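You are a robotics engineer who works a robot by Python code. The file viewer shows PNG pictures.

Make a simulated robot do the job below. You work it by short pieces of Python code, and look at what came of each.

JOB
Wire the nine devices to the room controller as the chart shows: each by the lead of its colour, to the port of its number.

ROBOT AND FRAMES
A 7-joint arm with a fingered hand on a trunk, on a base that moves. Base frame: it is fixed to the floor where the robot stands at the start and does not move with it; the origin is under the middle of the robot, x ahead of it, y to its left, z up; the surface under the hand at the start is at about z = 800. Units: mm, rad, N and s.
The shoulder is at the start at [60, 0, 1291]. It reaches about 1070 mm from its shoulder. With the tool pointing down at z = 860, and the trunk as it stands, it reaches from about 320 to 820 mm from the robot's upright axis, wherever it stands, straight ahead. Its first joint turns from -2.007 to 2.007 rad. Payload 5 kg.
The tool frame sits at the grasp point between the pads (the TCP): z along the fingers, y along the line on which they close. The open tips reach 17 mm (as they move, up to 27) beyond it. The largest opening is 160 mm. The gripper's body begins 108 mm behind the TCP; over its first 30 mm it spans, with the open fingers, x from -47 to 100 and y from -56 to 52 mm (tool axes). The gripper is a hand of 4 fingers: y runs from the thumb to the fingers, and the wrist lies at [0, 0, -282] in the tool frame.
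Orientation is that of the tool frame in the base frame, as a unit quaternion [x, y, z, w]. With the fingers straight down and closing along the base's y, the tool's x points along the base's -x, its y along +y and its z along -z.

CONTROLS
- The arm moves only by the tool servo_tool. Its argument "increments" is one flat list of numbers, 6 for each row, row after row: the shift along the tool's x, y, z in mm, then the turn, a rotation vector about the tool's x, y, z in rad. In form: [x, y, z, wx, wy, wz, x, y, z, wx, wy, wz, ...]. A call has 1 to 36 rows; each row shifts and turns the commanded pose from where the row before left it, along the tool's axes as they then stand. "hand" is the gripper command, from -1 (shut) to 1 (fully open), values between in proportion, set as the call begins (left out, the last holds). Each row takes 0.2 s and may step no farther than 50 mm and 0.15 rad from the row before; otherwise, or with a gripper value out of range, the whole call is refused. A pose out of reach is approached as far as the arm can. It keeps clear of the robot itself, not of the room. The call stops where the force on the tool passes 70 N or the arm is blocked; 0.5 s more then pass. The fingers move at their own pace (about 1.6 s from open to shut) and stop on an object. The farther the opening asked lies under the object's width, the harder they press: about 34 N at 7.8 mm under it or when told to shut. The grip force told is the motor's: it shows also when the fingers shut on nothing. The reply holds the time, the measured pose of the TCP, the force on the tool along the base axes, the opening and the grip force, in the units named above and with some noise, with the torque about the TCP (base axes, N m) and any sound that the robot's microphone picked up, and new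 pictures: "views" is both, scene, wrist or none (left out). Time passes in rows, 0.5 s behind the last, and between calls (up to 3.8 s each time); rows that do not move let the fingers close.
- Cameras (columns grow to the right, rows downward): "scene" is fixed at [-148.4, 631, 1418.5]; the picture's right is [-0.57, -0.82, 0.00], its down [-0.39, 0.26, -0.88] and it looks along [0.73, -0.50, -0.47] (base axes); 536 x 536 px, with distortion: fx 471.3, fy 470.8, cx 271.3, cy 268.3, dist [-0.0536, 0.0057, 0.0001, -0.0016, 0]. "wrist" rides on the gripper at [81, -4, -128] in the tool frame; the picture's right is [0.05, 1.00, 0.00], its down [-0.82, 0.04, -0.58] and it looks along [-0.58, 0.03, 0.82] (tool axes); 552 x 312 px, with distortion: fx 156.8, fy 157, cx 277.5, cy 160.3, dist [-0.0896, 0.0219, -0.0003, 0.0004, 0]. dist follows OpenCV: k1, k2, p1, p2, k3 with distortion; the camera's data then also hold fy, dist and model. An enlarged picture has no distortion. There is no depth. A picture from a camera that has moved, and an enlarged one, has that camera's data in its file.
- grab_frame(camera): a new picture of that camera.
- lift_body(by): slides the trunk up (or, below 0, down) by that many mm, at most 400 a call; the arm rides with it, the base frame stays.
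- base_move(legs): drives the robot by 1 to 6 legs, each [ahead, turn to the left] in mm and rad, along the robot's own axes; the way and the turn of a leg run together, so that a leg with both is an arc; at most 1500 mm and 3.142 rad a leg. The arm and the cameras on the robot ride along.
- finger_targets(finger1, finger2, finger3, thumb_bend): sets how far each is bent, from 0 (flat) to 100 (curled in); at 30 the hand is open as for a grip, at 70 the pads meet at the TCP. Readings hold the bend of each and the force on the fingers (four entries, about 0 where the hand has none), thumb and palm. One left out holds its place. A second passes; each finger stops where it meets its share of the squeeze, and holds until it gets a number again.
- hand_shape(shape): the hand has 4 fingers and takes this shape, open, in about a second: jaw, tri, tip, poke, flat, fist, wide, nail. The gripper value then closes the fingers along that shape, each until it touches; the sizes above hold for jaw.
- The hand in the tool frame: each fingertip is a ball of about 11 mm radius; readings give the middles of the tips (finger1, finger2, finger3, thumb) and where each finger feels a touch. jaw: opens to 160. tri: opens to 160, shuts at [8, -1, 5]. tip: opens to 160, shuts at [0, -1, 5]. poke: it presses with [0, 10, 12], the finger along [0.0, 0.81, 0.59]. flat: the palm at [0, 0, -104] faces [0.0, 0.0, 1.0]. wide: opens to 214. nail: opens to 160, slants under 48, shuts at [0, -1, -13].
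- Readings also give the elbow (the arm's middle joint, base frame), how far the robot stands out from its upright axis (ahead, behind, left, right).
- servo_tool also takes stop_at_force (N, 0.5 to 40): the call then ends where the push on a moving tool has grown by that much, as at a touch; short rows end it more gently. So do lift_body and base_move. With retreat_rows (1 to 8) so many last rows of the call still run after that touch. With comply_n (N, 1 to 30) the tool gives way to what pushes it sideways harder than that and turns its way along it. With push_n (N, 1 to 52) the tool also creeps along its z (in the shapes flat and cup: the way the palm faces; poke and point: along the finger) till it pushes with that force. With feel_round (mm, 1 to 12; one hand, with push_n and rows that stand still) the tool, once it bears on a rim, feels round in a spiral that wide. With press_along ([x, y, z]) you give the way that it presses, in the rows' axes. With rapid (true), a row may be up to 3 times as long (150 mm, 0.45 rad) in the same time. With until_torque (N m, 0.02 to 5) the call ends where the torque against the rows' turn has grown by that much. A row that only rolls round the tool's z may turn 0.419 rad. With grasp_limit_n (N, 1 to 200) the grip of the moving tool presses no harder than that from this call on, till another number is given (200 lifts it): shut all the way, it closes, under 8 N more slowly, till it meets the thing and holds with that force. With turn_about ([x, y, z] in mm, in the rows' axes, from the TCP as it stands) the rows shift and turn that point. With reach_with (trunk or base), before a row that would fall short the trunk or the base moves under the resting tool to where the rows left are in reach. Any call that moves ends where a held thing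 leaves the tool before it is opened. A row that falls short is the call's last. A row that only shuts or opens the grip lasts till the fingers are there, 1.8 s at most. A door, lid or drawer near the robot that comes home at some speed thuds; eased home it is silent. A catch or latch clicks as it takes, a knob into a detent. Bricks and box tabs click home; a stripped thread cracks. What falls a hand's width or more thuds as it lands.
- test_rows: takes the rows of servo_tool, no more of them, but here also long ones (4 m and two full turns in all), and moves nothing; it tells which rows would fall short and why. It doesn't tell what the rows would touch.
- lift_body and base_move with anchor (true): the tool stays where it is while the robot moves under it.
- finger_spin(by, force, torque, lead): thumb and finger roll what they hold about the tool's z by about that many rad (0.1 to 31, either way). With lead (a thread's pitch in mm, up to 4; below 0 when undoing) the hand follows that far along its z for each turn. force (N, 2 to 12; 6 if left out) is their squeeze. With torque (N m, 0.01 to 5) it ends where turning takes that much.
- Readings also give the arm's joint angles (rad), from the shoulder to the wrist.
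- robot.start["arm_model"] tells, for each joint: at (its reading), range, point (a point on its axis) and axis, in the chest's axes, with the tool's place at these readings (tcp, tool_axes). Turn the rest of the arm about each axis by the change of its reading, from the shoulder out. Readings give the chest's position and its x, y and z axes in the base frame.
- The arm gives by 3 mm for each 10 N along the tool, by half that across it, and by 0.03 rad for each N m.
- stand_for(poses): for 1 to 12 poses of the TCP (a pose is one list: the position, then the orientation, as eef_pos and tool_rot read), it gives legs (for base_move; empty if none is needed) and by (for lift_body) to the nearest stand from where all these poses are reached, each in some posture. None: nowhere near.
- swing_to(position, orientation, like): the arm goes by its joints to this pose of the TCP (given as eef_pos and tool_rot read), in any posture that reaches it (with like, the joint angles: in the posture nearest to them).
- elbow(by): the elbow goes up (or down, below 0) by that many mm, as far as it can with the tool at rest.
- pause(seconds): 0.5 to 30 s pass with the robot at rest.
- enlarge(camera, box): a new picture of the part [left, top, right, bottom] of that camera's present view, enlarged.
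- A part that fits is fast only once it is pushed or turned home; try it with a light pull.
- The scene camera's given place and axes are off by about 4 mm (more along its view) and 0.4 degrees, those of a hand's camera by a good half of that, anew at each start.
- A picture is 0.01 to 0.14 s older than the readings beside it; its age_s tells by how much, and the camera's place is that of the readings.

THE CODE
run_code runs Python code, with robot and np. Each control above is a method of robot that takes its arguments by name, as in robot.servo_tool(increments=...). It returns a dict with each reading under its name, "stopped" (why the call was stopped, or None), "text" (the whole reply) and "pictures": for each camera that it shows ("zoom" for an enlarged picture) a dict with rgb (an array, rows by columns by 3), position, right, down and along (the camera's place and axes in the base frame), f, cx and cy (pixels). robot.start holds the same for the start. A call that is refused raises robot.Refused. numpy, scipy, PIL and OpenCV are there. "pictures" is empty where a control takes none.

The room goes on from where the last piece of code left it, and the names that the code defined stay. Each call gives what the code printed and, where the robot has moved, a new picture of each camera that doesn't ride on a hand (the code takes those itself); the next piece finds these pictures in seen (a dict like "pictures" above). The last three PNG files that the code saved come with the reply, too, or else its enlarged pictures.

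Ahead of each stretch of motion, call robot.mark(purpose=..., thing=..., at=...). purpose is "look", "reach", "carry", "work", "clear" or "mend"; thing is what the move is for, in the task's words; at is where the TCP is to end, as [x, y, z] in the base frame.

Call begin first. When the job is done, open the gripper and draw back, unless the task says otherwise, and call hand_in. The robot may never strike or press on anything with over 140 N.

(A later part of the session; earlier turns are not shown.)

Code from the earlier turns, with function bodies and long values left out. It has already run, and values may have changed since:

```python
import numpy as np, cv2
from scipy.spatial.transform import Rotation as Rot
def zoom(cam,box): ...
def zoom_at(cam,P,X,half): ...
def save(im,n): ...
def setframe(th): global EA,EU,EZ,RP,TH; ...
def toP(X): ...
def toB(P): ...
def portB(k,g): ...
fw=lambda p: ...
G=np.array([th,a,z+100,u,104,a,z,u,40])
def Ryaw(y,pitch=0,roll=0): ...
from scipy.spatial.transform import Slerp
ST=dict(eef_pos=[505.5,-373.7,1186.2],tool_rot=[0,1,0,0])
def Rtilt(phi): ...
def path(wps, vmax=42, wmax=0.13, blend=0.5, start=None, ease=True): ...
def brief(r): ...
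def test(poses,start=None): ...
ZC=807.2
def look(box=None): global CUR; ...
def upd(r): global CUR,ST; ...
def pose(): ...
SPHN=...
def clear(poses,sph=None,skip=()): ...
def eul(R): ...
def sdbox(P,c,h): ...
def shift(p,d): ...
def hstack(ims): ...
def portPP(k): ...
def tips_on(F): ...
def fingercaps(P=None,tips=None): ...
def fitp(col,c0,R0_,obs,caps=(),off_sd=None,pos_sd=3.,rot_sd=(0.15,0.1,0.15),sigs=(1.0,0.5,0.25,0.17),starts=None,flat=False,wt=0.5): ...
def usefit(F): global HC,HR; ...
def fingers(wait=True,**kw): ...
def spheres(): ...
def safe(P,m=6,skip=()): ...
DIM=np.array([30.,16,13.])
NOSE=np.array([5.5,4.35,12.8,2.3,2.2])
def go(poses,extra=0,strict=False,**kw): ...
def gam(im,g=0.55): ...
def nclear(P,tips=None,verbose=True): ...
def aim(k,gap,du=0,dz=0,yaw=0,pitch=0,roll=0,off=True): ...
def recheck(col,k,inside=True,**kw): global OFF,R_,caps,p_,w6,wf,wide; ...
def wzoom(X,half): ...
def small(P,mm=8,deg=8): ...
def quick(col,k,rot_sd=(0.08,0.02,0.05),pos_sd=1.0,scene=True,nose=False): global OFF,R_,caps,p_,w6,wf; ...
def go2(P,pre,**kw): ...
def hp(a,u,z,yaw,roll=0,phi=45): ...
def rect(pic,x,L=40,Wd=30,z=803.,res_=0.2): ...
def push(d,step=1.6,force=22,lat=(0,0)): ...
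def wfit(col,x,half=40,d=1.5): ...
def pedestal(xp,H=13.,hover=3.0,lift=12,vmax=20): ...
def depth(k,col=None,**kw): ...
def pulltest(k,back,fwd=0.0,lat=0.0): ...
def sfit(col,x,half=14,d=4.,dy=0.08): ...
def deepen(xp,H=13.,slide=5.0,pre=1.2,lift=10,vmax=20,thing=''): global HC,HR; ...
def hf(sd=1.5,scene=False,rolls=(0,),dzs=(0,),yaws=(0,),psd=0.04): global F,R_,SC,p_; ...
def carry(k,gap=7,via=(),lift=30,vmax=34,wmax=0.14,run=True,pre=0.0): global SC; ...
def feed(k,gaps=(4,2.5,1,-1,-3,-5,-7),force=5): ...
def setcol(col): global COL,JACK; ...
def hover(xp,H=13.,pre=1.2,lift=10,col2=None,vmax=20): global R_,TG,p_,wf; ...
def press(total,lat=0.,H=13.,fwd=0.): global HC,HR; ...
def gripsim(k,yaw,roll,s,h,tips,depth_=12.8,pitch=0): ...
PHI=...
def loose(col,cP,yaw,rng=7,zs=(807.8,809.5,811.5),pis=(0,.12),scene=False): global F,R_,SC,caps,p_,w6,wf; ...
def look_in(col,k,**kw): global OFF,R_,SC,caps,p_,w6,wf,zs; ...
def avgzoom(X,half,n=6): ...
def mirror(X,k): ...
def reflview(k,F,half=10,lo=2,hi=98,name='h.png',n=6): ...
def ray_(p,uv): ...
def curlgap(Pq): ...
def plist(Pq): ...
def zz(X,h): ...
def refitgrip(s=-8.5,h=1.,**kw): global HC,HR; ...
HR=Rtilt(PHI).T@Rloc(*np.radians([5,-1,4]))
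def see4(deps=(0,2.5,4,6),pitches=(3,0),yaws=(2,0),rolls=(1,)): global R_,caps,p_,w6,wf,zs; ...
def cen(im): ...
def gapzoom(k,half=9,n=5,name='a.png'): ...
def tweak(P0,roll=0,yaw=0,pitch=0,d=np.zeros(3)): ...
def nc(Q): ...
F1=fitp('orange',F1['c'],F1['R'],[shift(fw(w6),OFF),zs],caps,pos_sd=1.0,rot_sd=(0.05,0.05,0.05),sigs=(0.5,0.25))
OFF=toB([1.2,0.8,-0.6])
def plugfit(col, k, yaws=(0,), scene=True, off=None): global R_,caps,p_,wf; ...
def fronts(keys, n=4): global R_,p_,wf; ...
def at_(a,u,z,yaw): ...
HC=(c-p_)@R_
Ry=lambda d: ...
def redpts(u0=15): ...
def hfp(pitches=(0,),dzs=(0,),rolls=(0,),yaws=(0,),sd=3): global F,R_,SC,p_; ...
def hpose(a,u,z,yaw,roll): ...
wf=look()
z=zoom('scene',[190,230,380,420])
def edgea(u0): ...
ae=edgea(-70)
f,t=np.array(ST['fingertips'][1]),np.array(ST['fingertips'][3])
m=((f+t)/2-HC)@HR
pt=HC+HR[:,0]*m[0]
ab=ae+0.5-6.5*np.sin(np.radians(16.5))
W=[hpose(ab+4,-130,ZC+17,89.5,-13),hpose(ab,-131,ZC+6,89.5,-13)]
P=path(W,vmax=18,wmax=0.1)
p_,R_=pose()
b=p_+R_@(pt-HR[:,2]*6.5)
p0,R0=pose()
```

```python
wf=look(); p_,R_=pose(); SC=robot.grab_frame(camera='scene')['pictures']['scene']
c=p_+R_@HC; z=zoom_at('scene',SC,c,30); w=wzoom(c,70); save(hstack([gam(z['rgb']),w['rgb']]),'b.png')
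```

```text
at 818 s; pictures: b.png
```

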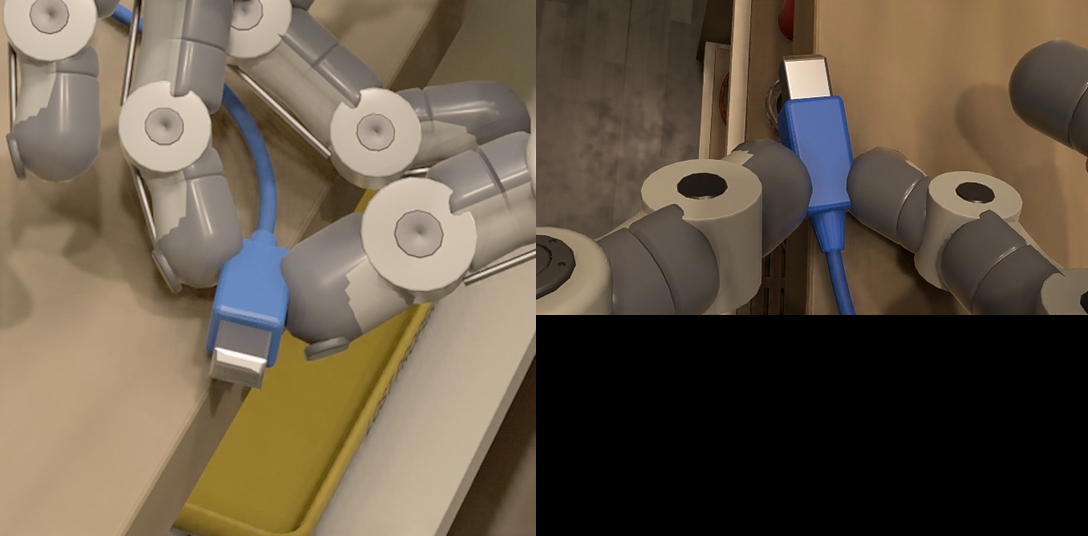

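```python
HC_old,HR_old=HC.copy(),HR.copy()
f,t=np.array(ST['fingertips'][1]),np.array(ST['fingertips'][3])
Rg=Ryaw(*np.radians([101,-4,-3])); HR=R_.T@Rg; HC=(f+t)/2-HR@np.array([-8.5,1,3.5])
hfp(pitches=(-.12,0,.1),rolls=(-.12,0,.12),dzs=(0,),yaws=(-.08,.08))
print('finger',toP(p_+R_@f),'thumb',toP(p_+R_@t),'plug',toP(p_+R_@HC))
```

```text
plug [ 321.97 -121.38  809.87] ypr [102.17  -1.59  -2.31] off [-0.29 -0.52  0.16] [133, 142] [0.82, 0.95]
tips in plug frame: finger [-11.26 -15.63   2.83] thumb [-7.2  15.02  0.82]
rel to hand [12.01 -3.59 10.83]
finger [ 339.81 -128.69  812.85] thumb [ 309.09 -131.07  809.72] plug [ 322.27 -120.86  809.7 ]
at 818 s; pictures: a.png
```

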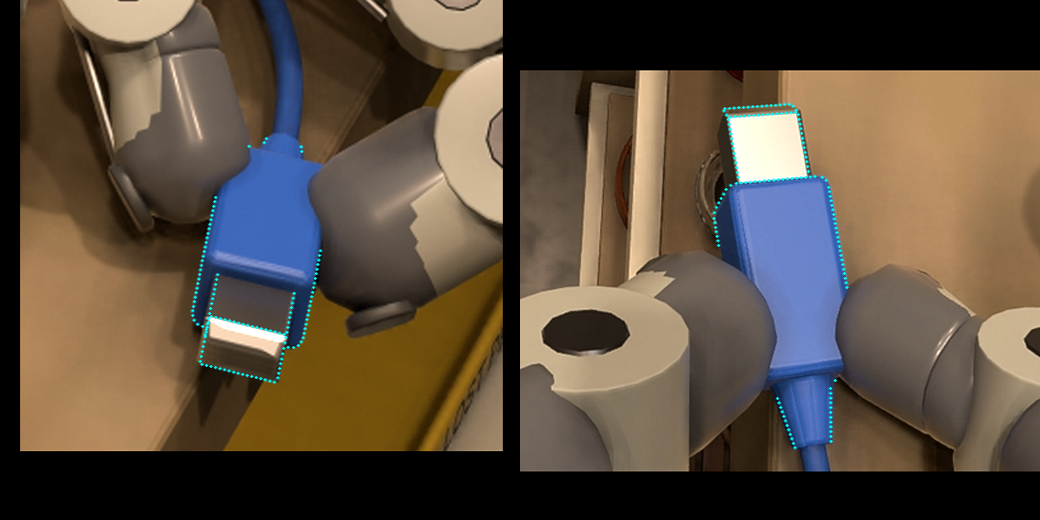

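```python
r=fingers(finger2=73,wait=False)
hfp(pitches=(-.08,0,.08),rolls=(-.2,-.1,0,.1),yaws=(-.2,-.1,0,.1))
```

```text
t 819.1 stop None P [ 322.16 -135.09  814.47] F [ 0.43 -0.97  1.4 ] w 63.8 g 9.0 bend [48.0, 71.0, 100.0, 69.0] ff [0.0, 9.8, 0.0, 0.0, 8.9, 0.0]
  tips [[30.0, 55.2, 7.0], [0.2, 10.0, 4.9], [-30.3, -25.3, -53.3], [-0.1, -17.5, 6.7]] q [-0.85, 1.241, 0.206, 2.244, -0.199, -1.136, 1.101] elb [ 393.7  -358.25 1385.  ] ch [212.0, -455.0, 1296.2]
   {'mean force': [0.52, 0.48, 1.79], 'touch': [None, [-0.9, 5.5, 6.0], None, [-0.1, -10.7, 6.5]], 'stops so far': '1, the hardest at 76 N'}
plug [ 318.69 -122.4   809.07] ypr [ 89.21  -2.73 -16.55] off [-1.72 -0.44  0.45] [123, 136] [0.8, 1.01]
tips in plug frame: finger [ -9.17 -13.42   1.63] thumb [-8.58 14.13  1.73]
rel to hand [-0.88 -1.88 -3.34]
at 819 s; pictures: scene, a.png
```

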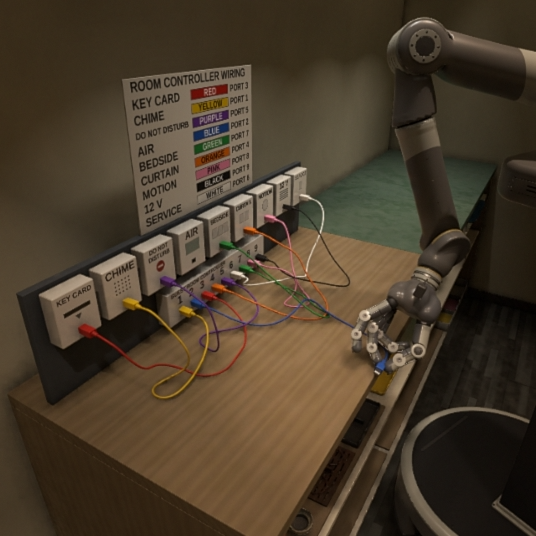

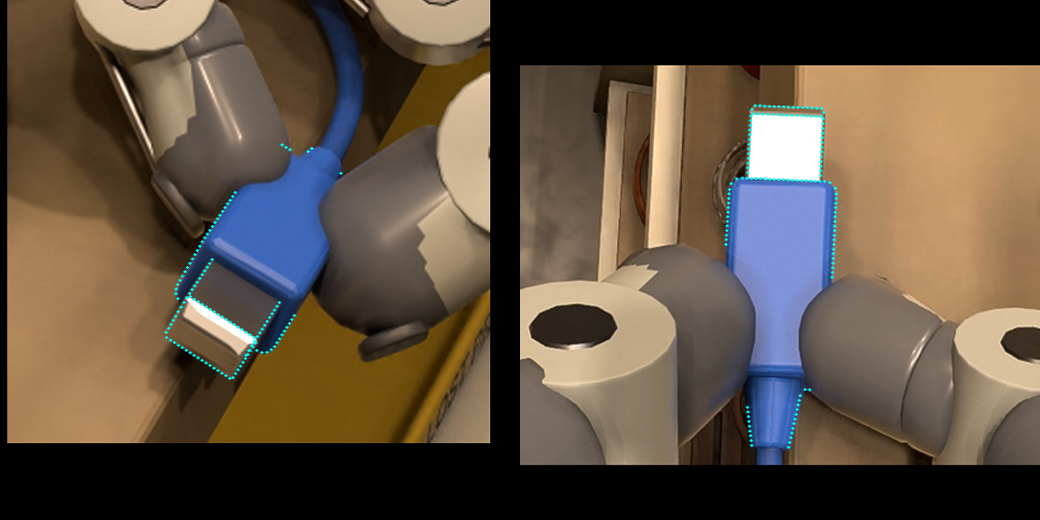

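```python
r=fingers(finger1=0,finger2=75.5,wait=False)
n=0
while r['bend'][0]>3 and n<3: r=upd(robot.pause(seconds=0.5)); n+=1
brief(r); hfp(pitches=(-.08,0,.08),rolls=(-.1,0,.1),yaws=(-.1,0,.1))
```

```text
t 820.3 stop None P [ 322.25 -134.83  814.15] F [0.31 0.19 0.5 ] w 107.4 g 9.0 bend [23.0, 71.0, 100.0, 69.0] ff [0.0, 8.4, 0.0, 0.0, 8.4, 0.1]
  tips [[30.0, 100.4, -2.0], [0.0, 10.8, 4.4], [-30.3, -25.3, -53.3], [-0.1, -17.5, 6.7]] q [-0.85, 1.243, 0.206, 2.244, -0.199, -1.136, 1.101] elb [ 393.7  -358.25 1385.  ] ch [211.9, -455.0, 1296.2]
   {'mean force': [0.14, 0.05, 0.07], 'touch': [None, [-0.4, 4.7, 4.3], None, [-0.7, -11.4, 5.2]], 'stops so far': '1, the hardest at 76 N'}
t 821.8 stop None P [ 322.23 -134.83  814.05] F [-0.02  0.67  0.2 ] w 110.3 g 8.2 bend [21.0, 71.0, 100.0, 69.0] ff [0.0, 8.4, 0.0, 0.1, 8.4, 0.1]
  tips [[30.1, 103.6, -2.7], [0.0, 10.8, 4.4], [-30.3, -25.3, -53.3], [-0.1, -17.5, 6.7]] q [-0.85, 1.243, 0.206, 2.244, -0.199, -1.134, 1.101] elb [ 393.7  -358.25 1385.  ] ch [211.9, -455.0, 1296.2]
   {'mean force': [0.11, 0.08, 0.38], 'touch': [None, [0.2, 4.9, 4.9], None, [0.3, -11.7, 5.2]], 'stops so far': '1, the hardest at 76 N'}
plug [ 318.89 -122.35  809.01] ypr [ 87.26  -3.86 -18.02] off [-1.71 -0.2   0.24] [120, 137] [0.75, 0.96]
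tips in plug frame: finger [ -8.66 -14.32   0.96] thumb [-8.69 14.06  1.67]
rel to hand [-3.04 -2.53 -4.86]
at 822 s; pictures: scene, a.png
```

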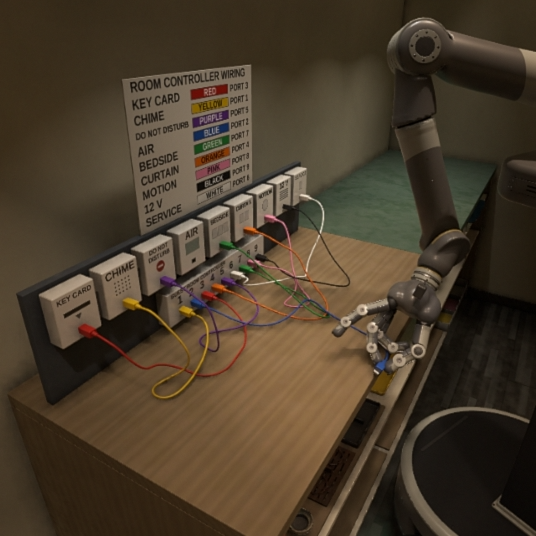

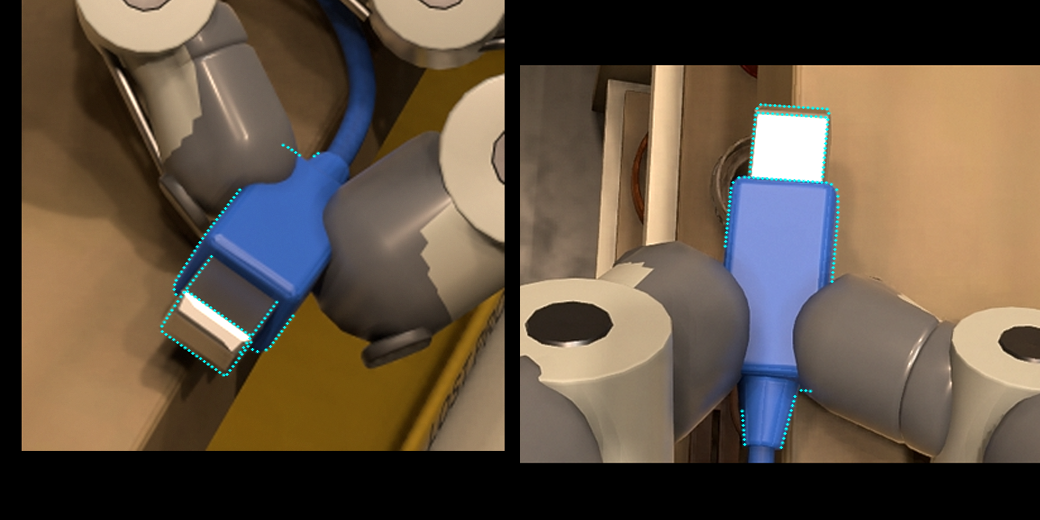

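```python
r=fingers(finger1=0,wait=False)
r=fingers(finger2=75.5,thumb_bend=70.3,wait=False)
hfp(pitches=(-.08,0,.08),rolls=(0,.12,.25),yaws=(0,.12,.25))
```

```text
t 822.8 stop None P [ 322.23 -134.83  814.05] F [ 0.3   0.41 -0.1 ] w 127.0 g 8.6 bend [7.0, 71.0, 100.0, 69.0] ff [0.0, 8.5, 0.0, 0.1, 8.3, 0.0]
  tips [[29.7, 118.7, -10.9], [0.0, 10.8, 4.4], [-30.3, -25.3, -53.3], [-0.1, -17.5, 6.7]] q [-0.85, 1.243, 0.206, 2.244, -0.199, -1.134, 1.103] elb [ 393.7  -358.25 1385.  ] ch [211.9, -455.0, 1296.2]
   {'mean force': [0.08, 0.22, 0.21], 'touch': [None, [0.8, 4.9, 5.2], None, [0.2, -10.8, 4.6]], 'stops so far': '1, the hardest at 76 N'}
t 823.7 stop None P [ 322.27 -134.75  813.95] F [ 1.26 -0.15  0.2 ] w 124.1 g 17.7 bend [0.0, 66.0, 100.0, 72.0] ff [0.1, 17.7, 0.1, 0.0, 17.8, 0.1]
  tips [[29.9, 125.8, -15.9], [-0.7, 18.1, 6.1], [-30.3, -25.3, -53.3], [-0.1, -8.3, 1.7]] q [-0.85, 1.243, 0.206, 2.243, -0.199, -1.134, 1.103] elb [ 389.19 -358.67 1382.  ] ch [211.9, -455.0, 1296.2]
   {'mean force': [-0.18, 0.13, 0.32], 'touch': [None, [0.1, 13.7, 5.2], None, [-0.3, -1.3, 4.4]], 'stops so far': '1, the hardest at 76 N'}
plug [ 325.23 -124.45  811.61] ypr [103.81  -0.93   0.18] off [-1.48 -0.51 -0.38] [129, 137] [0.78, 0.91]
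tips in plug frame: finger [-10.29 -12.19   1.65] thumb [-6.41 14.16 -1.1 ]
rel to hand [13.76 -3.45 13.14]
at 824 s; pictures: scene, a.png
```

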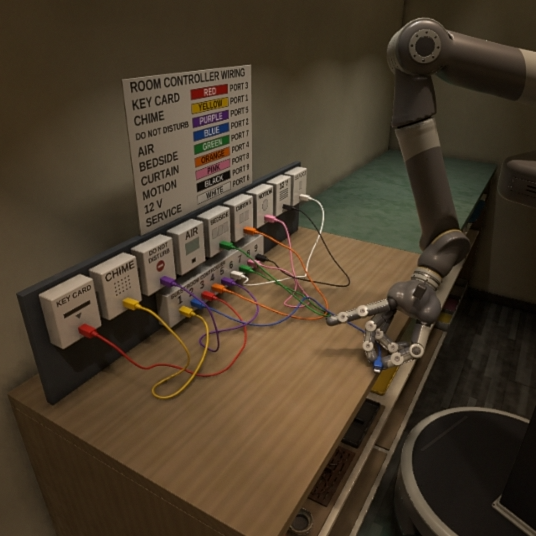

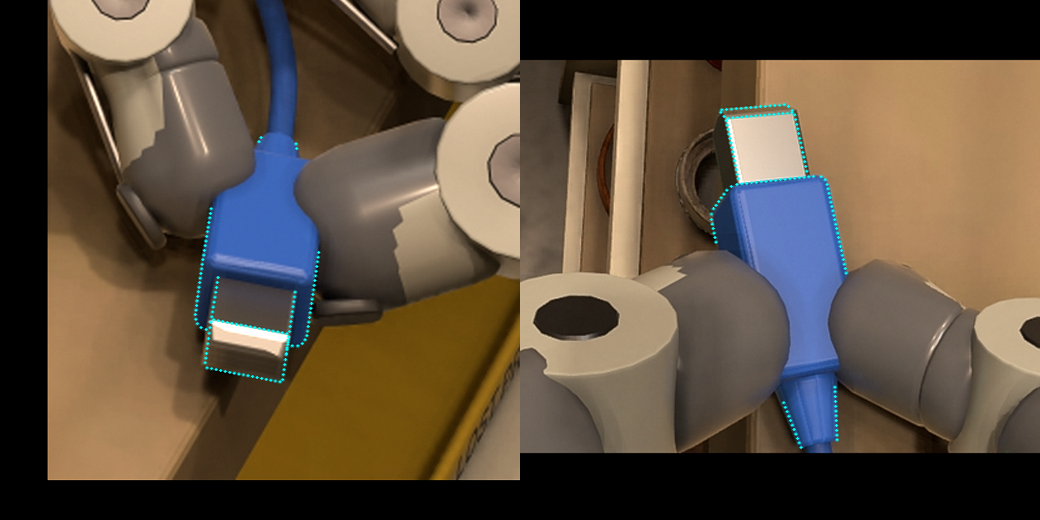

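```python
A=aim('AIR',-13); caps_=fingercaps(A)
for (a,b,r_),n in zip(caps_,['ftip','flink','fmid','fdip','ttip','tlink','tmid','tdip']): print(n,toP(a).round(1),toP(b).round(1),r_,round(762.9-max(toP(a)[0],toP(b)[0])-r_,1))
print(nclear(A)); print(portPP('DND'),portPP('AIR'))
S_=spheres(); C=toP(A[0]+S_[:,:3]@A[1].T)
for n,c_,s in zip(SPHN,C,S_): print(n,c_.round(),s[3])
```

```text
ftip [ 736.5 -105.5  947. ] [ 736.5 -105.6  947.1] 11.8 14.6
flink [ 736.5 -105.5  947. ] [ 720.9 -115.5  963.4] 10.8 15.6
fmid [ 720.9 -115.5  963.4] [ 692.  -119.3  995.1] 11 31.0
fdip [ 715.8 -115.4  958.6] [ 726.  -115.6  968.2] 13 23.9
ttip [740.4 -79.1 944.3] [740.4 -79.2 944.3] 13.8 8.7
tlink [740.4 -79.1 944.3] [732.8 -57.1 952.7] 12.8 9.7
tmid [732.8 -57.1 952.7] [716.4 -13.7 971.1] 13 17.1
tdip [726.3 -57.  946.5] [739.4 -57.2 958.9] 15.5 8.0
{}
[762.95  10.34 945.64] [762.95 -93.66 945.64]
f1tip [ 719. -200. 1008.] 13.0
f1dip [ 714. -173. 1015.] 14.0
f1pip [ 701. -137. 1029.] 15.0
f1base [ 683.  -88. 1049.] 16.0
f2tip [ 737. -105.  947.] 12.0
f2dip [ 721. -116.  964.] 13.0
f2pip [ 691. -120.  996.] 15.0
thtip [740. -79. 944.] 14.0
thdip [734. -47. 952.] 15.0
thpip [717. -12. 971.] 18.0
f3tip [688. -46. 957.] 11.0
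f3dip [694. -69. 951.] 13.0
f3pip [ 677. -101.  968.] 14.0
palm [ 666.  -67. 1060.] 28.0
palm [ 630.  -66. 1026.] 28.0
palm [ 679.  -15. 1047.] 28.0
palm [ 643.  -14. 1013.] 28.0
cam [ 715.  -40. 1096.] 22.0
wr1 [ 615.  -23. 1078.] 40.0
wr2 [ 583.   -6. 1113.] 45.0
wr3 [ 556.    8. 1142.] 55.0
at 824 s; pictures: none, as the robot has not moved
```

```python
r=carry('AIR',gap=8,via=[(440,-128,890,0.33),(570,-108,935,0.75)],lift=24,vmax=34,pre=0.0)
recheck('blue','AIR',inside=False,scene=False); save(cv2.resize(wf['rgb'],None,fx=2,fy=2,interpolation=cv2.INTER_CUBIC),'w.png')
```

```text
{'table': (12.4, 'thtip', 0), 'dev': (29.6, 'thtip', 15)}
16 every row is in reach
fingertips at the last pose, as now bent (base frame): [[716.0, 115.0, 1007.0], [692.0, 208.0, 946.0], [621.0, 243.0, 956.0], [685.0, 233.0, 943.0]]
{}
t 827.7 stop None P [713.8  -89.05 946.41] F [-0.48 -0.32  0.2 ] w 118.8 g 18.8 bend [0.0, 63.0, 100.0, 76.0] ff [0.1, 18.7, 0.1, 0.0, 18.7, 0.0]
  tips [[29.9, 125.8, -15.9], [0.4, 22.7, 7.9], [-30.3, -25.3, -53.3], [-0.4, -2.4, 0.1]] q [-1.091, 1.344, 0.34, 0.918, 2.149, -1.302, 0.485] elb [ 344.32 -275.31 1342.7 ] ch [211.9, -454.8, 1293.3]
   {'touch': [None, [0.8, 20.4, 7.5], None, [0.3, 3.7, 2.1]], "joints allow a turn about the tool's z of": [2.793, -3.491], 'stops so far': '1, the hardest at 76 N'}
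holes [('AIR', np.float64(1.06))] off [ 0.44  0.71 -0.04] res [-0. -0.]
predicted [-11.51  -1.65  -1.31] [-0.09 -0.05 -0.1 ]
ypr [-3.23 -0.54 -1.06] [134] [0.84] tip [-11.81  -8.07   0.07]
tips in plug frame: finger [ -8.48 -12.74   0.97] thumb [-9.57 13.53  0.36]
at 828 s; pictures: scene, a.png, w.png
```

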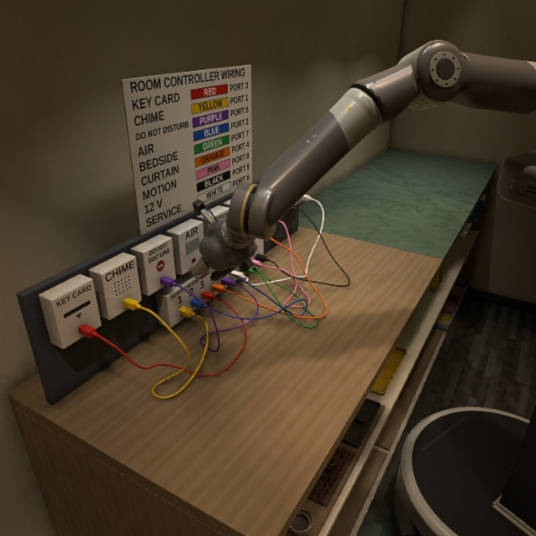

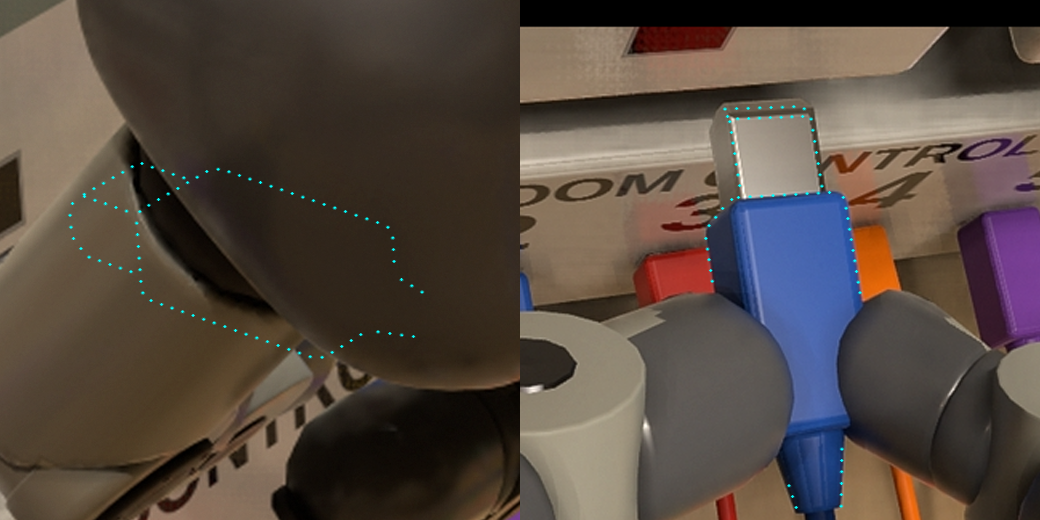

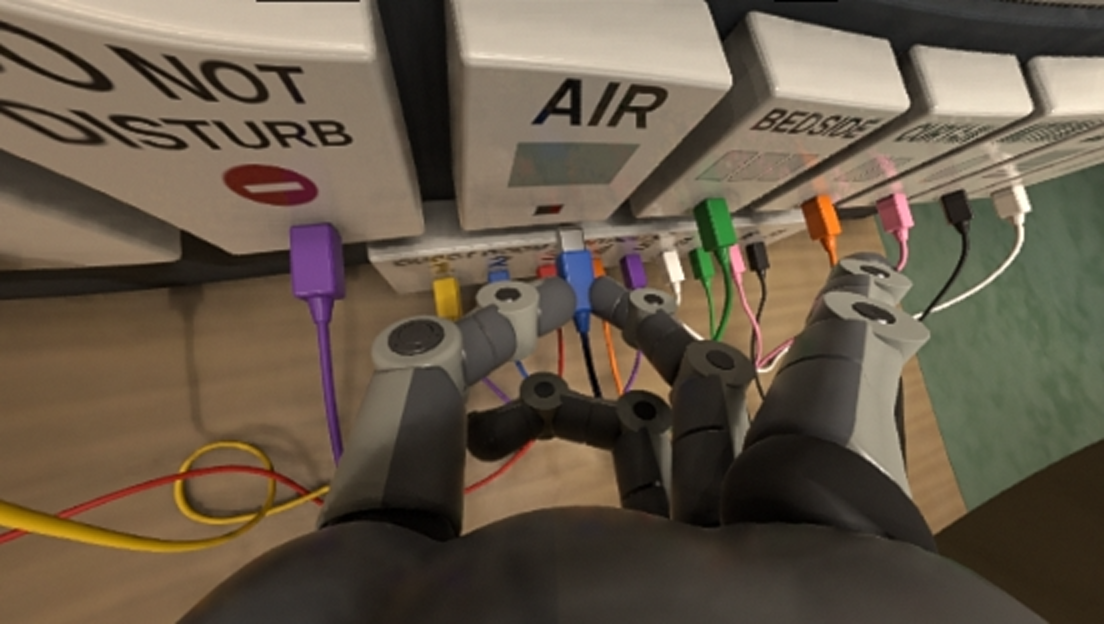

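```python
usefit(F1)
w6=wzoom(p_+R_@HC+EA*6,56); pic=shift(fw(w6),OFF); caps=fingercaps((p_+OFF,R_)); c0=p_+OFF+R_@HC; Rq=R_@HR; tl=DIM[0]/2+NOSE[2]
out=[]
for pi_ in (-.12,-.06,0,.06):
    for ro in (-.08,0,.08):
        Fq=fitp('blue',c0,Rq,[pic],caps,starts=[np.r_[0,0,0,ro,pi_,0]],pos_sd=1.5,rot_sd=(0.12,0.12,0.12),sigs=(0.6,0.3,0.17))
        out.append((Fq['q'][0],Fq)); print(round(Fq['q'][0],3),Fq['n'],eul(Fq['R']),toP(Fq['c']+Fq['R'][:,0]*tl)-portPP('AIR'))
out.sort(key=lambda o:-o[0]); save(hstack([o[1]['ims'][0] for o in out[:2]]),'a.png')
```

```text
0.94 [137] [-1.54 -6.66 -2.77] [-12.17  -7.23   3.38]
0.94 [137] [-1.7  -6.28 -2.94] [-12.11  -7.32   3.17]
0.94 [137] [-1.68 -6.33 -2.97] [-12.11  -7.33   3.15]
0.94 [137] [-1.62 -6.44 -2.82] [-12.12  -7.28   3.24]
0.94 [137] [-1.69 -6.25 -2.91] [-12.08  -7.36   3.07]
0.94 [136] [-1.69 -6.38 -3.23] [-12.08  -7.39   3.07]
0.94 [137] [-1.64 -6.41 -2.71] [-12.11  -7.29   3.23]
0.94 [137] [-1.58 -6.47 -2.66] [-12.19  -7.2    3.4 ]
0.94 [138] [-1.62 -6.36 -2.64] [-12.07  -7.32   3.1 ]
0.86 [130] [-6.12  4.64 -4.03] [-12.45  -9.25  -1.48]
0.84 [131] [-5.19  4.23 -1.86] [-11.94  -9.19  -2.55]
0.84 [132] [-5.23  4.28 -1.92] [-11.97  -9.17  -2.5 ]
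at 828 s; pictures: a.png
```

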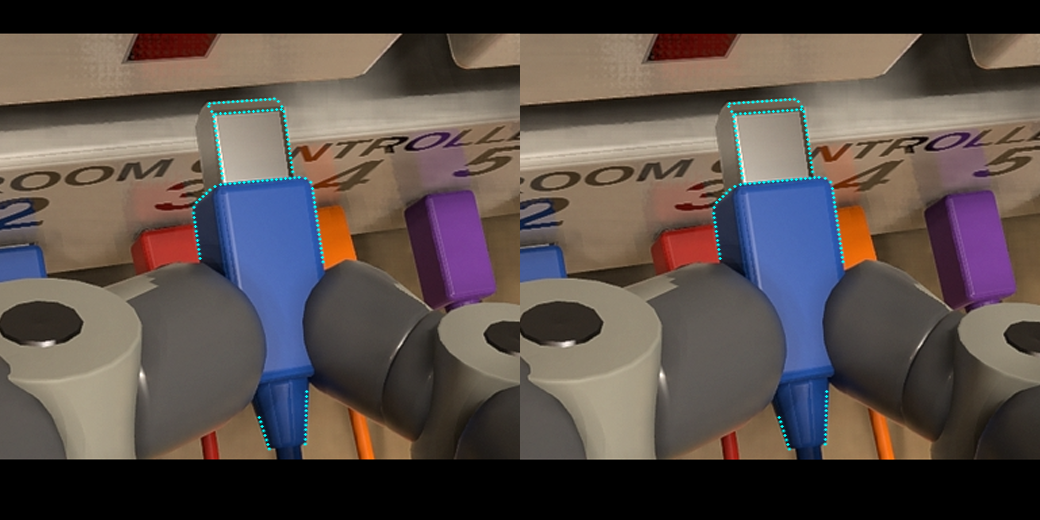

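```python
F1=out[0][1]; usefit(F1); F1['offs']=np.array([OFF,OFF]); tips_on(F1); print('rel',eul(Ryaw(0)@Rtilt(PHI)@HR))
A=aim('AIR',-13,off=False); caps_=fingercaps(A)
for i,(a,b,r_) in enumerate(caps_):
    X=(np.linspace(a,b,14)-(portB('DND',G)-EA*15))@Ryaw(0); d=sdbox(X,0,DIM/2-1.5)-1.5-r_
    print(i,'face',round(762.9-max(toP(a)[0],toP(b)[0])-r_,1),'DND',d.min().round(1),end=' | ')
print(); b=clear([A],spheres()); C=toP(A[0]+spheres()[:,:3]@A[1].T); print(C[[0,13,15,17]].round())
```

```text
tips in plug frame: finger [ -8.51 -12.54   1.17] thumb [-8.94 13.75  1.38]
rel [10.8  -9.55 10.72]
0 face 11.5 DND 96.7 | 1 face 12.5 DND 97.7 | 2 face 25.6 DND 109.8 | 3 face 18.0 DND 107.8 | 4 face 9.9 DND 68.5 | 5 face 10.9 DND 48.5 | 6 face 17.8 DND 19.8 | 7 face 8.0 DND 45.7 | 8 face 24.1 DND 16.1 | 9 face 28.8 DND 17.8 | 10 face 47.6 DND 118.7 | 11 face 48.8 DND 72.9 | 12 face 54.4 DND 52.4 | 13 face 53.4 DND 65.3 | 
{'board': (39.8, 'thtip', 0), 'dev': (9.8, 'thtip', 0)}
[[ 731. -199. 1005.]
 [ 681.  -70. 1069.]
 [ 691.  -17. 1057.]
 [ 733.  -43. 1100.]]
at 828 s; pictures: none, as the robot has not moved
```

```python
robot.mark(purpose='work',thing='blue plug into AIR',at=[float(v) for v in aim('AIR',-13)[0]])
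A=aim('AIR',7); p0,R0=pose(); Rm=Slerp([0,1],Rot.from_matrix([R0,A[1]]))
r=go(small([((p0+A[0])/2,Rm(0.5).as_matrix()),A,aim('AIR',3.5),aim('AIR',2)],mm=9))
d=quick('blue','AIR',scene=False,rot_sd=(0.08,0.04,0.06)); print(d)
```

```text
t 828.8 stop None P [723.3  -83.21 947.97] F [-0.27  0.13 -0.6 ] w 118.6 g 19.2 bend [0.0, 63.0, 100.0, 76.0] ff [0.0, 19.5, 0.0, 0.0, 19.3, 0.1]
  tips [[29.9, 125.8, -15.9], [0.4, 22.7, 7.9], [-30.3, -25.3, -53.3], [-0.4, -2.4, 0.1]] q [-1.028, 1.354, 0.431, 0.845, 2.213, -1.279, 0.302] elb [ 357.25 -288.47 1338.5 ] ch [212.0, -454.8, 1293.3]
   {'touch': [None, [-0.1, 20.0, 6.8], None, [-0.1, 4.2, 1.9]], "joints allow a turn about the tool's z of": [2.967, -3.316], 'stops so far': '1, the hardest at 76 N'}
hole edges 26.2 off [ 0.58  1.56 -0.28]
ypr [ 0.62 -0.43 -0.16] [133] [0.8] tip [-2.25  0.9   0.56]
tips in plug frame: finger [ -8.53 -12.5    0.7 ] thumb [-8.7  13.79  0.97]
[-2.25  0.9   0.56]
at 829 s; pictures: scene, a.png, h.png
```

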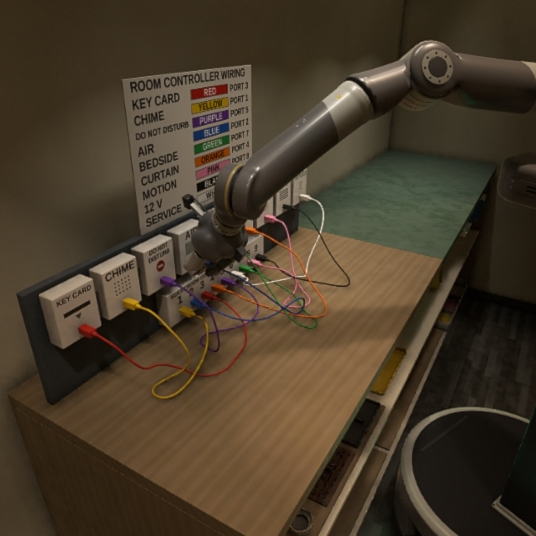

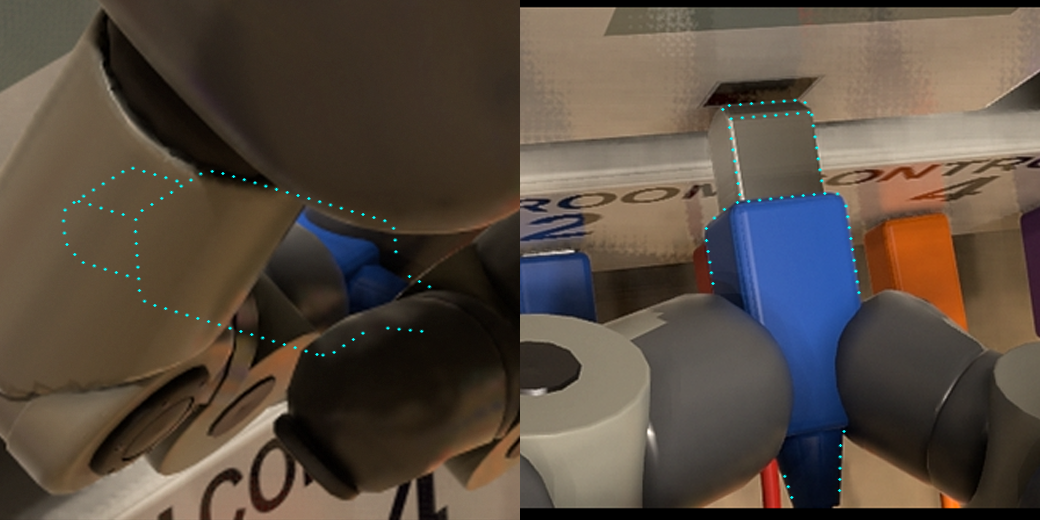

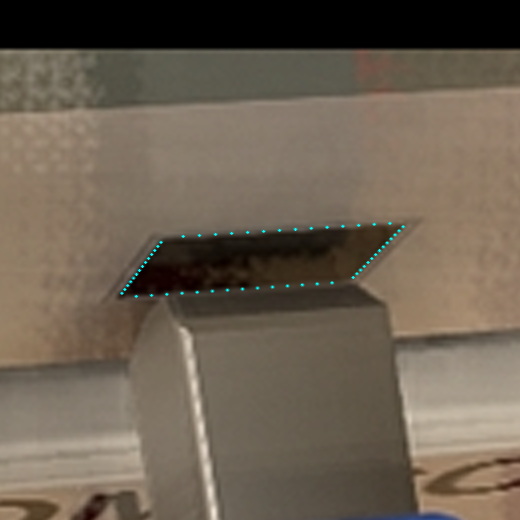

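```python
r=push(10,step=1.25,force=4,lat=(-0.7,-0.2)); d=depth('AIR',deps=(0,2.5,5,8)); print(d)
```

```text
t 830.7 stop stopped in row 7: the force on the tool changed by as much as was asked; the commanded pose now lies on the row's line, as far along as the tool got P [729.73 -83.3  949.46] F [0.3  0.41 0.1 ] w 118.4 g 20.1 bend [0.0, 63.0, 100.0, 76.0] ff [0.0, 19.6, 0.0, 0.0, 20.3, 0.0]
  tips [[29.9, 125.8, -15.9], [-0.4, 23.8, 8.2], [-30.3, -25.3, -53.3], [-0.4, -2.4, 0.1]] q [-1.026, 1.363, 0.435, 0.822, 2.215, -1.283, 0.286] elb [ 358.85 -287.9  1335.7 ] ch [211.9, -454.7, 1293.3]
   {'touch': [None, [-0.5, 19.7, 6.8], None, [-0.4, 5.3, 1.8]], "joints allow a turn about the tool's z of": [2.967, -3.316], 'stops so far': '1, the hardest at 76 N', 'stopped in row 7': "the force on the tool changed by as much as was asked; the commanded pose now lies on the row's line, as far along as the tool got"}
no holes
ypr [-0.1   2.37  3.94] tip [ 4.46 -0.04 -0.48] [1.14] [96]
tips in plug frame: finger [ -9.36 -13.13   1.87] thumb [-9.25 14.27  0.67]
[ 4.46 -0.04 -0.48]
at 831 s; pictures: scene, a.png
```

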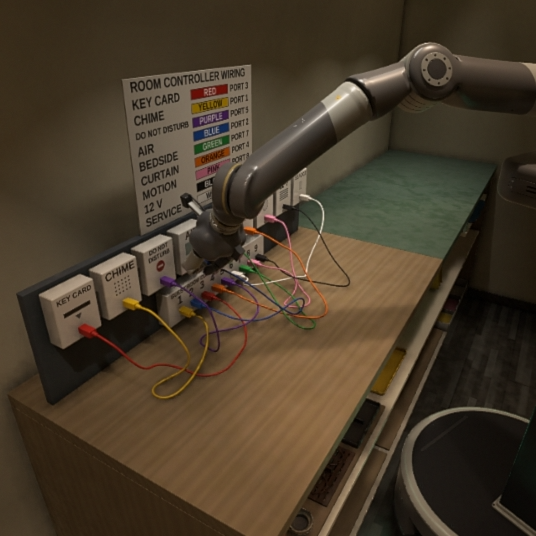

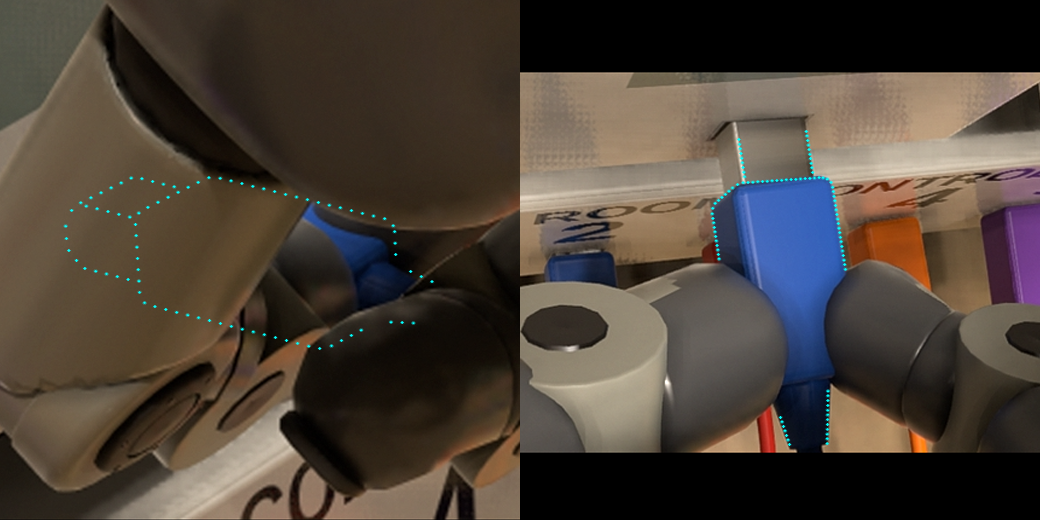

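```python
r=push(14,force=17,lat=(0,-0.3)); d=depth('AIR',deps=(3,5,8,10,11.5,12.8)); print(d)
```

```text
t 833.0 stop None P [738.54 -81.36 946.55] F [-9.72  0.49  0.5 ] w 118.9 g 18.1 bend [0.0, 63.0, 100.0, 77.0] ff [0.0, 17.8, 0.0, 0.1, 18.0, 0.1]
  tips [[29.9, 125.8, -15.9], [-0.4, 23.8, 8.2], [-30.3, -25.3, -53.3], [0.3, -3.6, -1.2]] q [-1.031, 1.403, 0.447, 0.738, 2.231, -1.304, 0.244] elb [ 356.29 -283.93 1321.  ] ch [210.7, -454.7, 1294.2]
   {'touch': [None, [-0.6, 20.5, 6.8], None, [0.8, 3.5, 4.7]], "joints allow a turn about the tool's z of": [2.967, -3.316], 'stops so far': '1, the hardest at 76 N'}
no holes
ypr [-1.8  -0.36  0.32] tip [11.87  0.89 -0.89] [1.26] [81]
tips in plug frame: finger [ -7.64 -13.28   0.37] thumb [-8.16 15.64  1.98]
[11.87  0.89 -0.89]
at 833 s; pictures: scene, a.png
```

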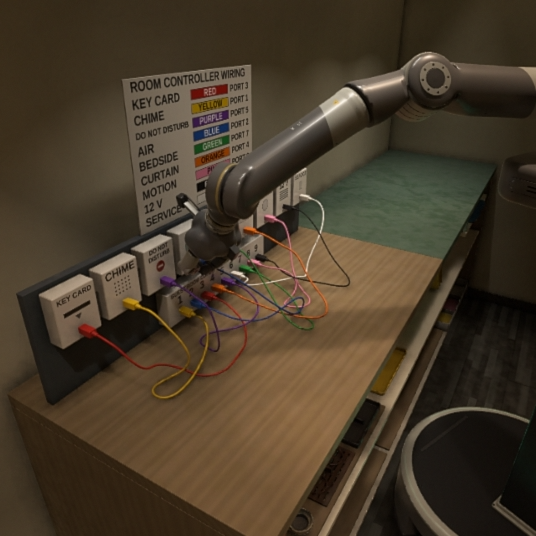

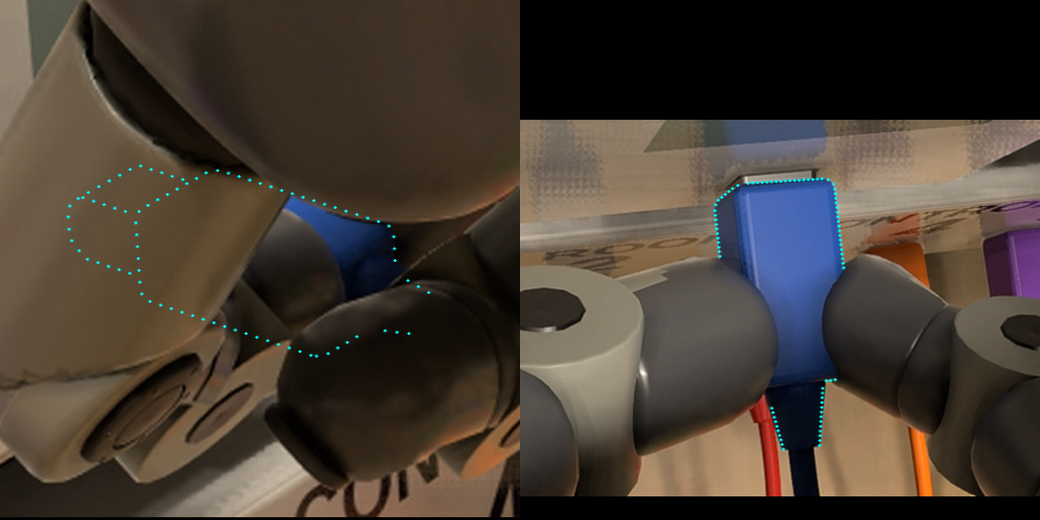

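```python
r=push(4.5,step=1.5,force=9); d=depth('AIR',deps=(10,11.5,12.8)); print(d)
```

```text
t 834.0 stop None P [739.55 -81.33 946.77] F [-15.22   0.31   2.6 ] w 117.7 g 20.4 bend [0.0, 63.0, 100.0, 77.0] ff [0.0, 20.1, 0.0, 0.0, 20.2, 0.0]
  tips [[29.9, 125.8, -15.9], [-0.4, 23.8, 8.2], [-30.3, -25.3, -53.3], [0.3, -0.8, -1.3]] q [-1.031, 1.415, 0.45, 0.714, 2.232, -1.307, 0.229] elb [ 356.66 -286.43 1317.5 ] ch [210.5, -455.0, 1294.3]
   {'touch': [None, [0.5, 21.2, 7.3], None, [0.7, 5.2, 3.1]], "joints allow a turn about the tool's z of": [2.967, -3.316], 'stops so far': '1, the hardest at 76 N'}
no holes
ypr [-1.38  0.04  0.75] tip [12.56  0.52 -0.61] [1.32] [54]
tips in plug frame: finger [ -7.36 -12.6    0.11] thumb [-8.26 13.67  2.27]
[12.56  0.52 -0.61]
at 834 s; pictures: scene, a.png
```

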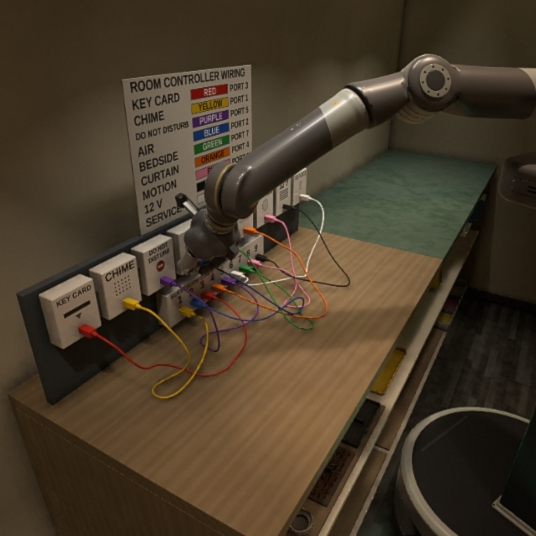

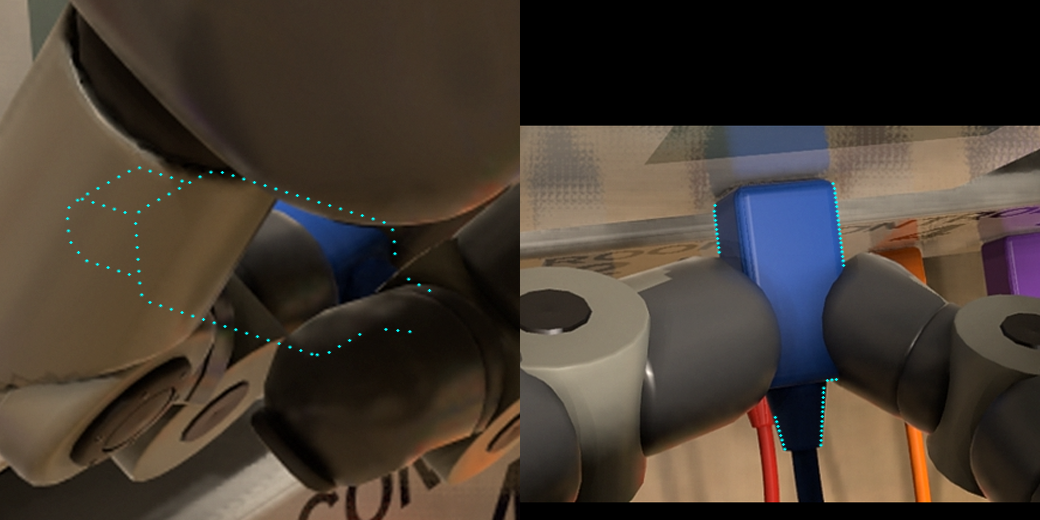

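```python
print(r['text'][-400:])
r=upd(robot.pause(seconds=0.5)); brief(r)
look(); w=wzoom(portB('AIR',G)-OFF,22); save(w['rgb'],'h.png')
```

```text
.307, 0.229]
elbow: [444.7, -107.2, 1317.5]
joints allow a turn about the tool's z of: [2.967, -3.316]
trunk travel left (down, up): [-902.0, 88.0]
robot x, y, heading: [211.6, -454.6, 0.032]
stands out: [571.0, 302.0, 757.0, 345.0]
chest position: [210.5, -455.0, 1294.3]
chest axes: [[0.9995, 0.0322, 0.0012], [-0.0322, 0.9995, 0.0004], [-0.0012, -0.0004, 1.0]]
stops so far: 1, the hardest at 76 N
t 834.5 stop None P [739.9  -81.07 946.75] F [-14.18   0.16   2.6 ] w 118.7 g 18.2 bend [0.0, 63.0, 100.0, 78.0] ff [0.0, 17.8, 0.0, 0.1, 18.1, 0.0]
  tips [[29.9, 125.8, -15.9], [-0.4, 23.8, 8.2], [-30.3, -25.3, -53.3], [-0.1, -2.8, -1.0]] q [-1.031, 1.415, 0.452, 0.714, 2.232, -1.306, 0.227] elb [ 356.66 -286.43 1317.5 ] ch [210.6, -454.9, 1294.3]
   {'mean force': [-12.5, -5.52, 2.99], 'touch': [None, [0.2, 20.3, 7.7], None, [2.9, 2.9, 8.9]], 'stops so far': '1, the hardest at 76 N'}
at 835 s; pictures: scene, h.png
```

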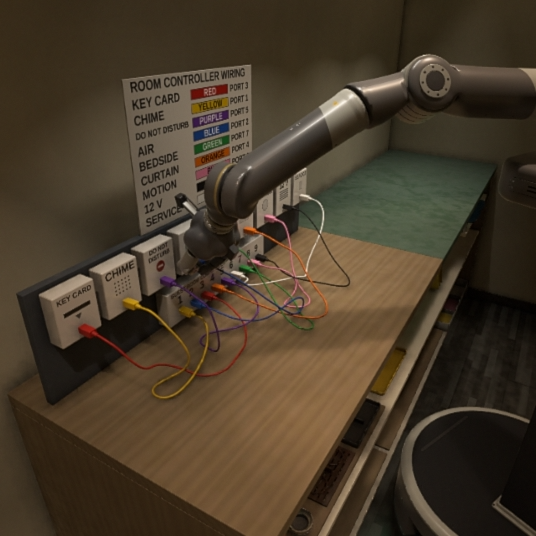

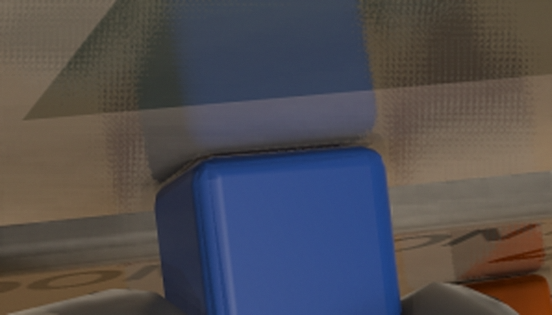

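```python
r=push(3.4,step=1.2,force=9,lat=(0,0.4)); look(); w=wzoom(portB('AIR',G)-OFF,22); save(w['rgb'],'h.png'); d=depth('AIR',deps=(11.5,12.8)); print(d)
```

```text
t 835.5 stop None P [740.42 -79.68 946.59] F [-18.02   1.41  -0.2 ] w 116.9 g 21.2 bend [0.0, 62.0, 100.0, 78.0] ff [0.1, 20.7, 0.0, 0.0, 21.6, 0.0]
  tips [[29.9, 125.8, -15.9], [-0.1, 25.4, 7.6], [-30.3, -25.3, -53.3], [-0.2, -1.6, -1.1]] q [-1.031, 1.424, 0.456, 0.695, 2.238, -1.311, 0.216] elb [ 356.77 -281.5  1314.8 ] ch [210.3, -454.9, 1294.2]
   {'touch': [None, [0.3, 21.1, 6.8], None, [1.8, 5.5, 1.6]], "joints allow a turn about the tool's z of": [2.967, -3.142], 'stops so far': '1, the hardest at 76 N'}
no holes
ypr [-0.62  1.04  0.71] tip [11.59  1.51 -1.68] [1.12] [79]
tips in plug frame: finger [ -6.1  -12.82   1.35] thumb [-6.43 15.54  1.93]
[11.59  1.51 -1.68]
at 835 s; pictures: scene, h.png, a.png
```

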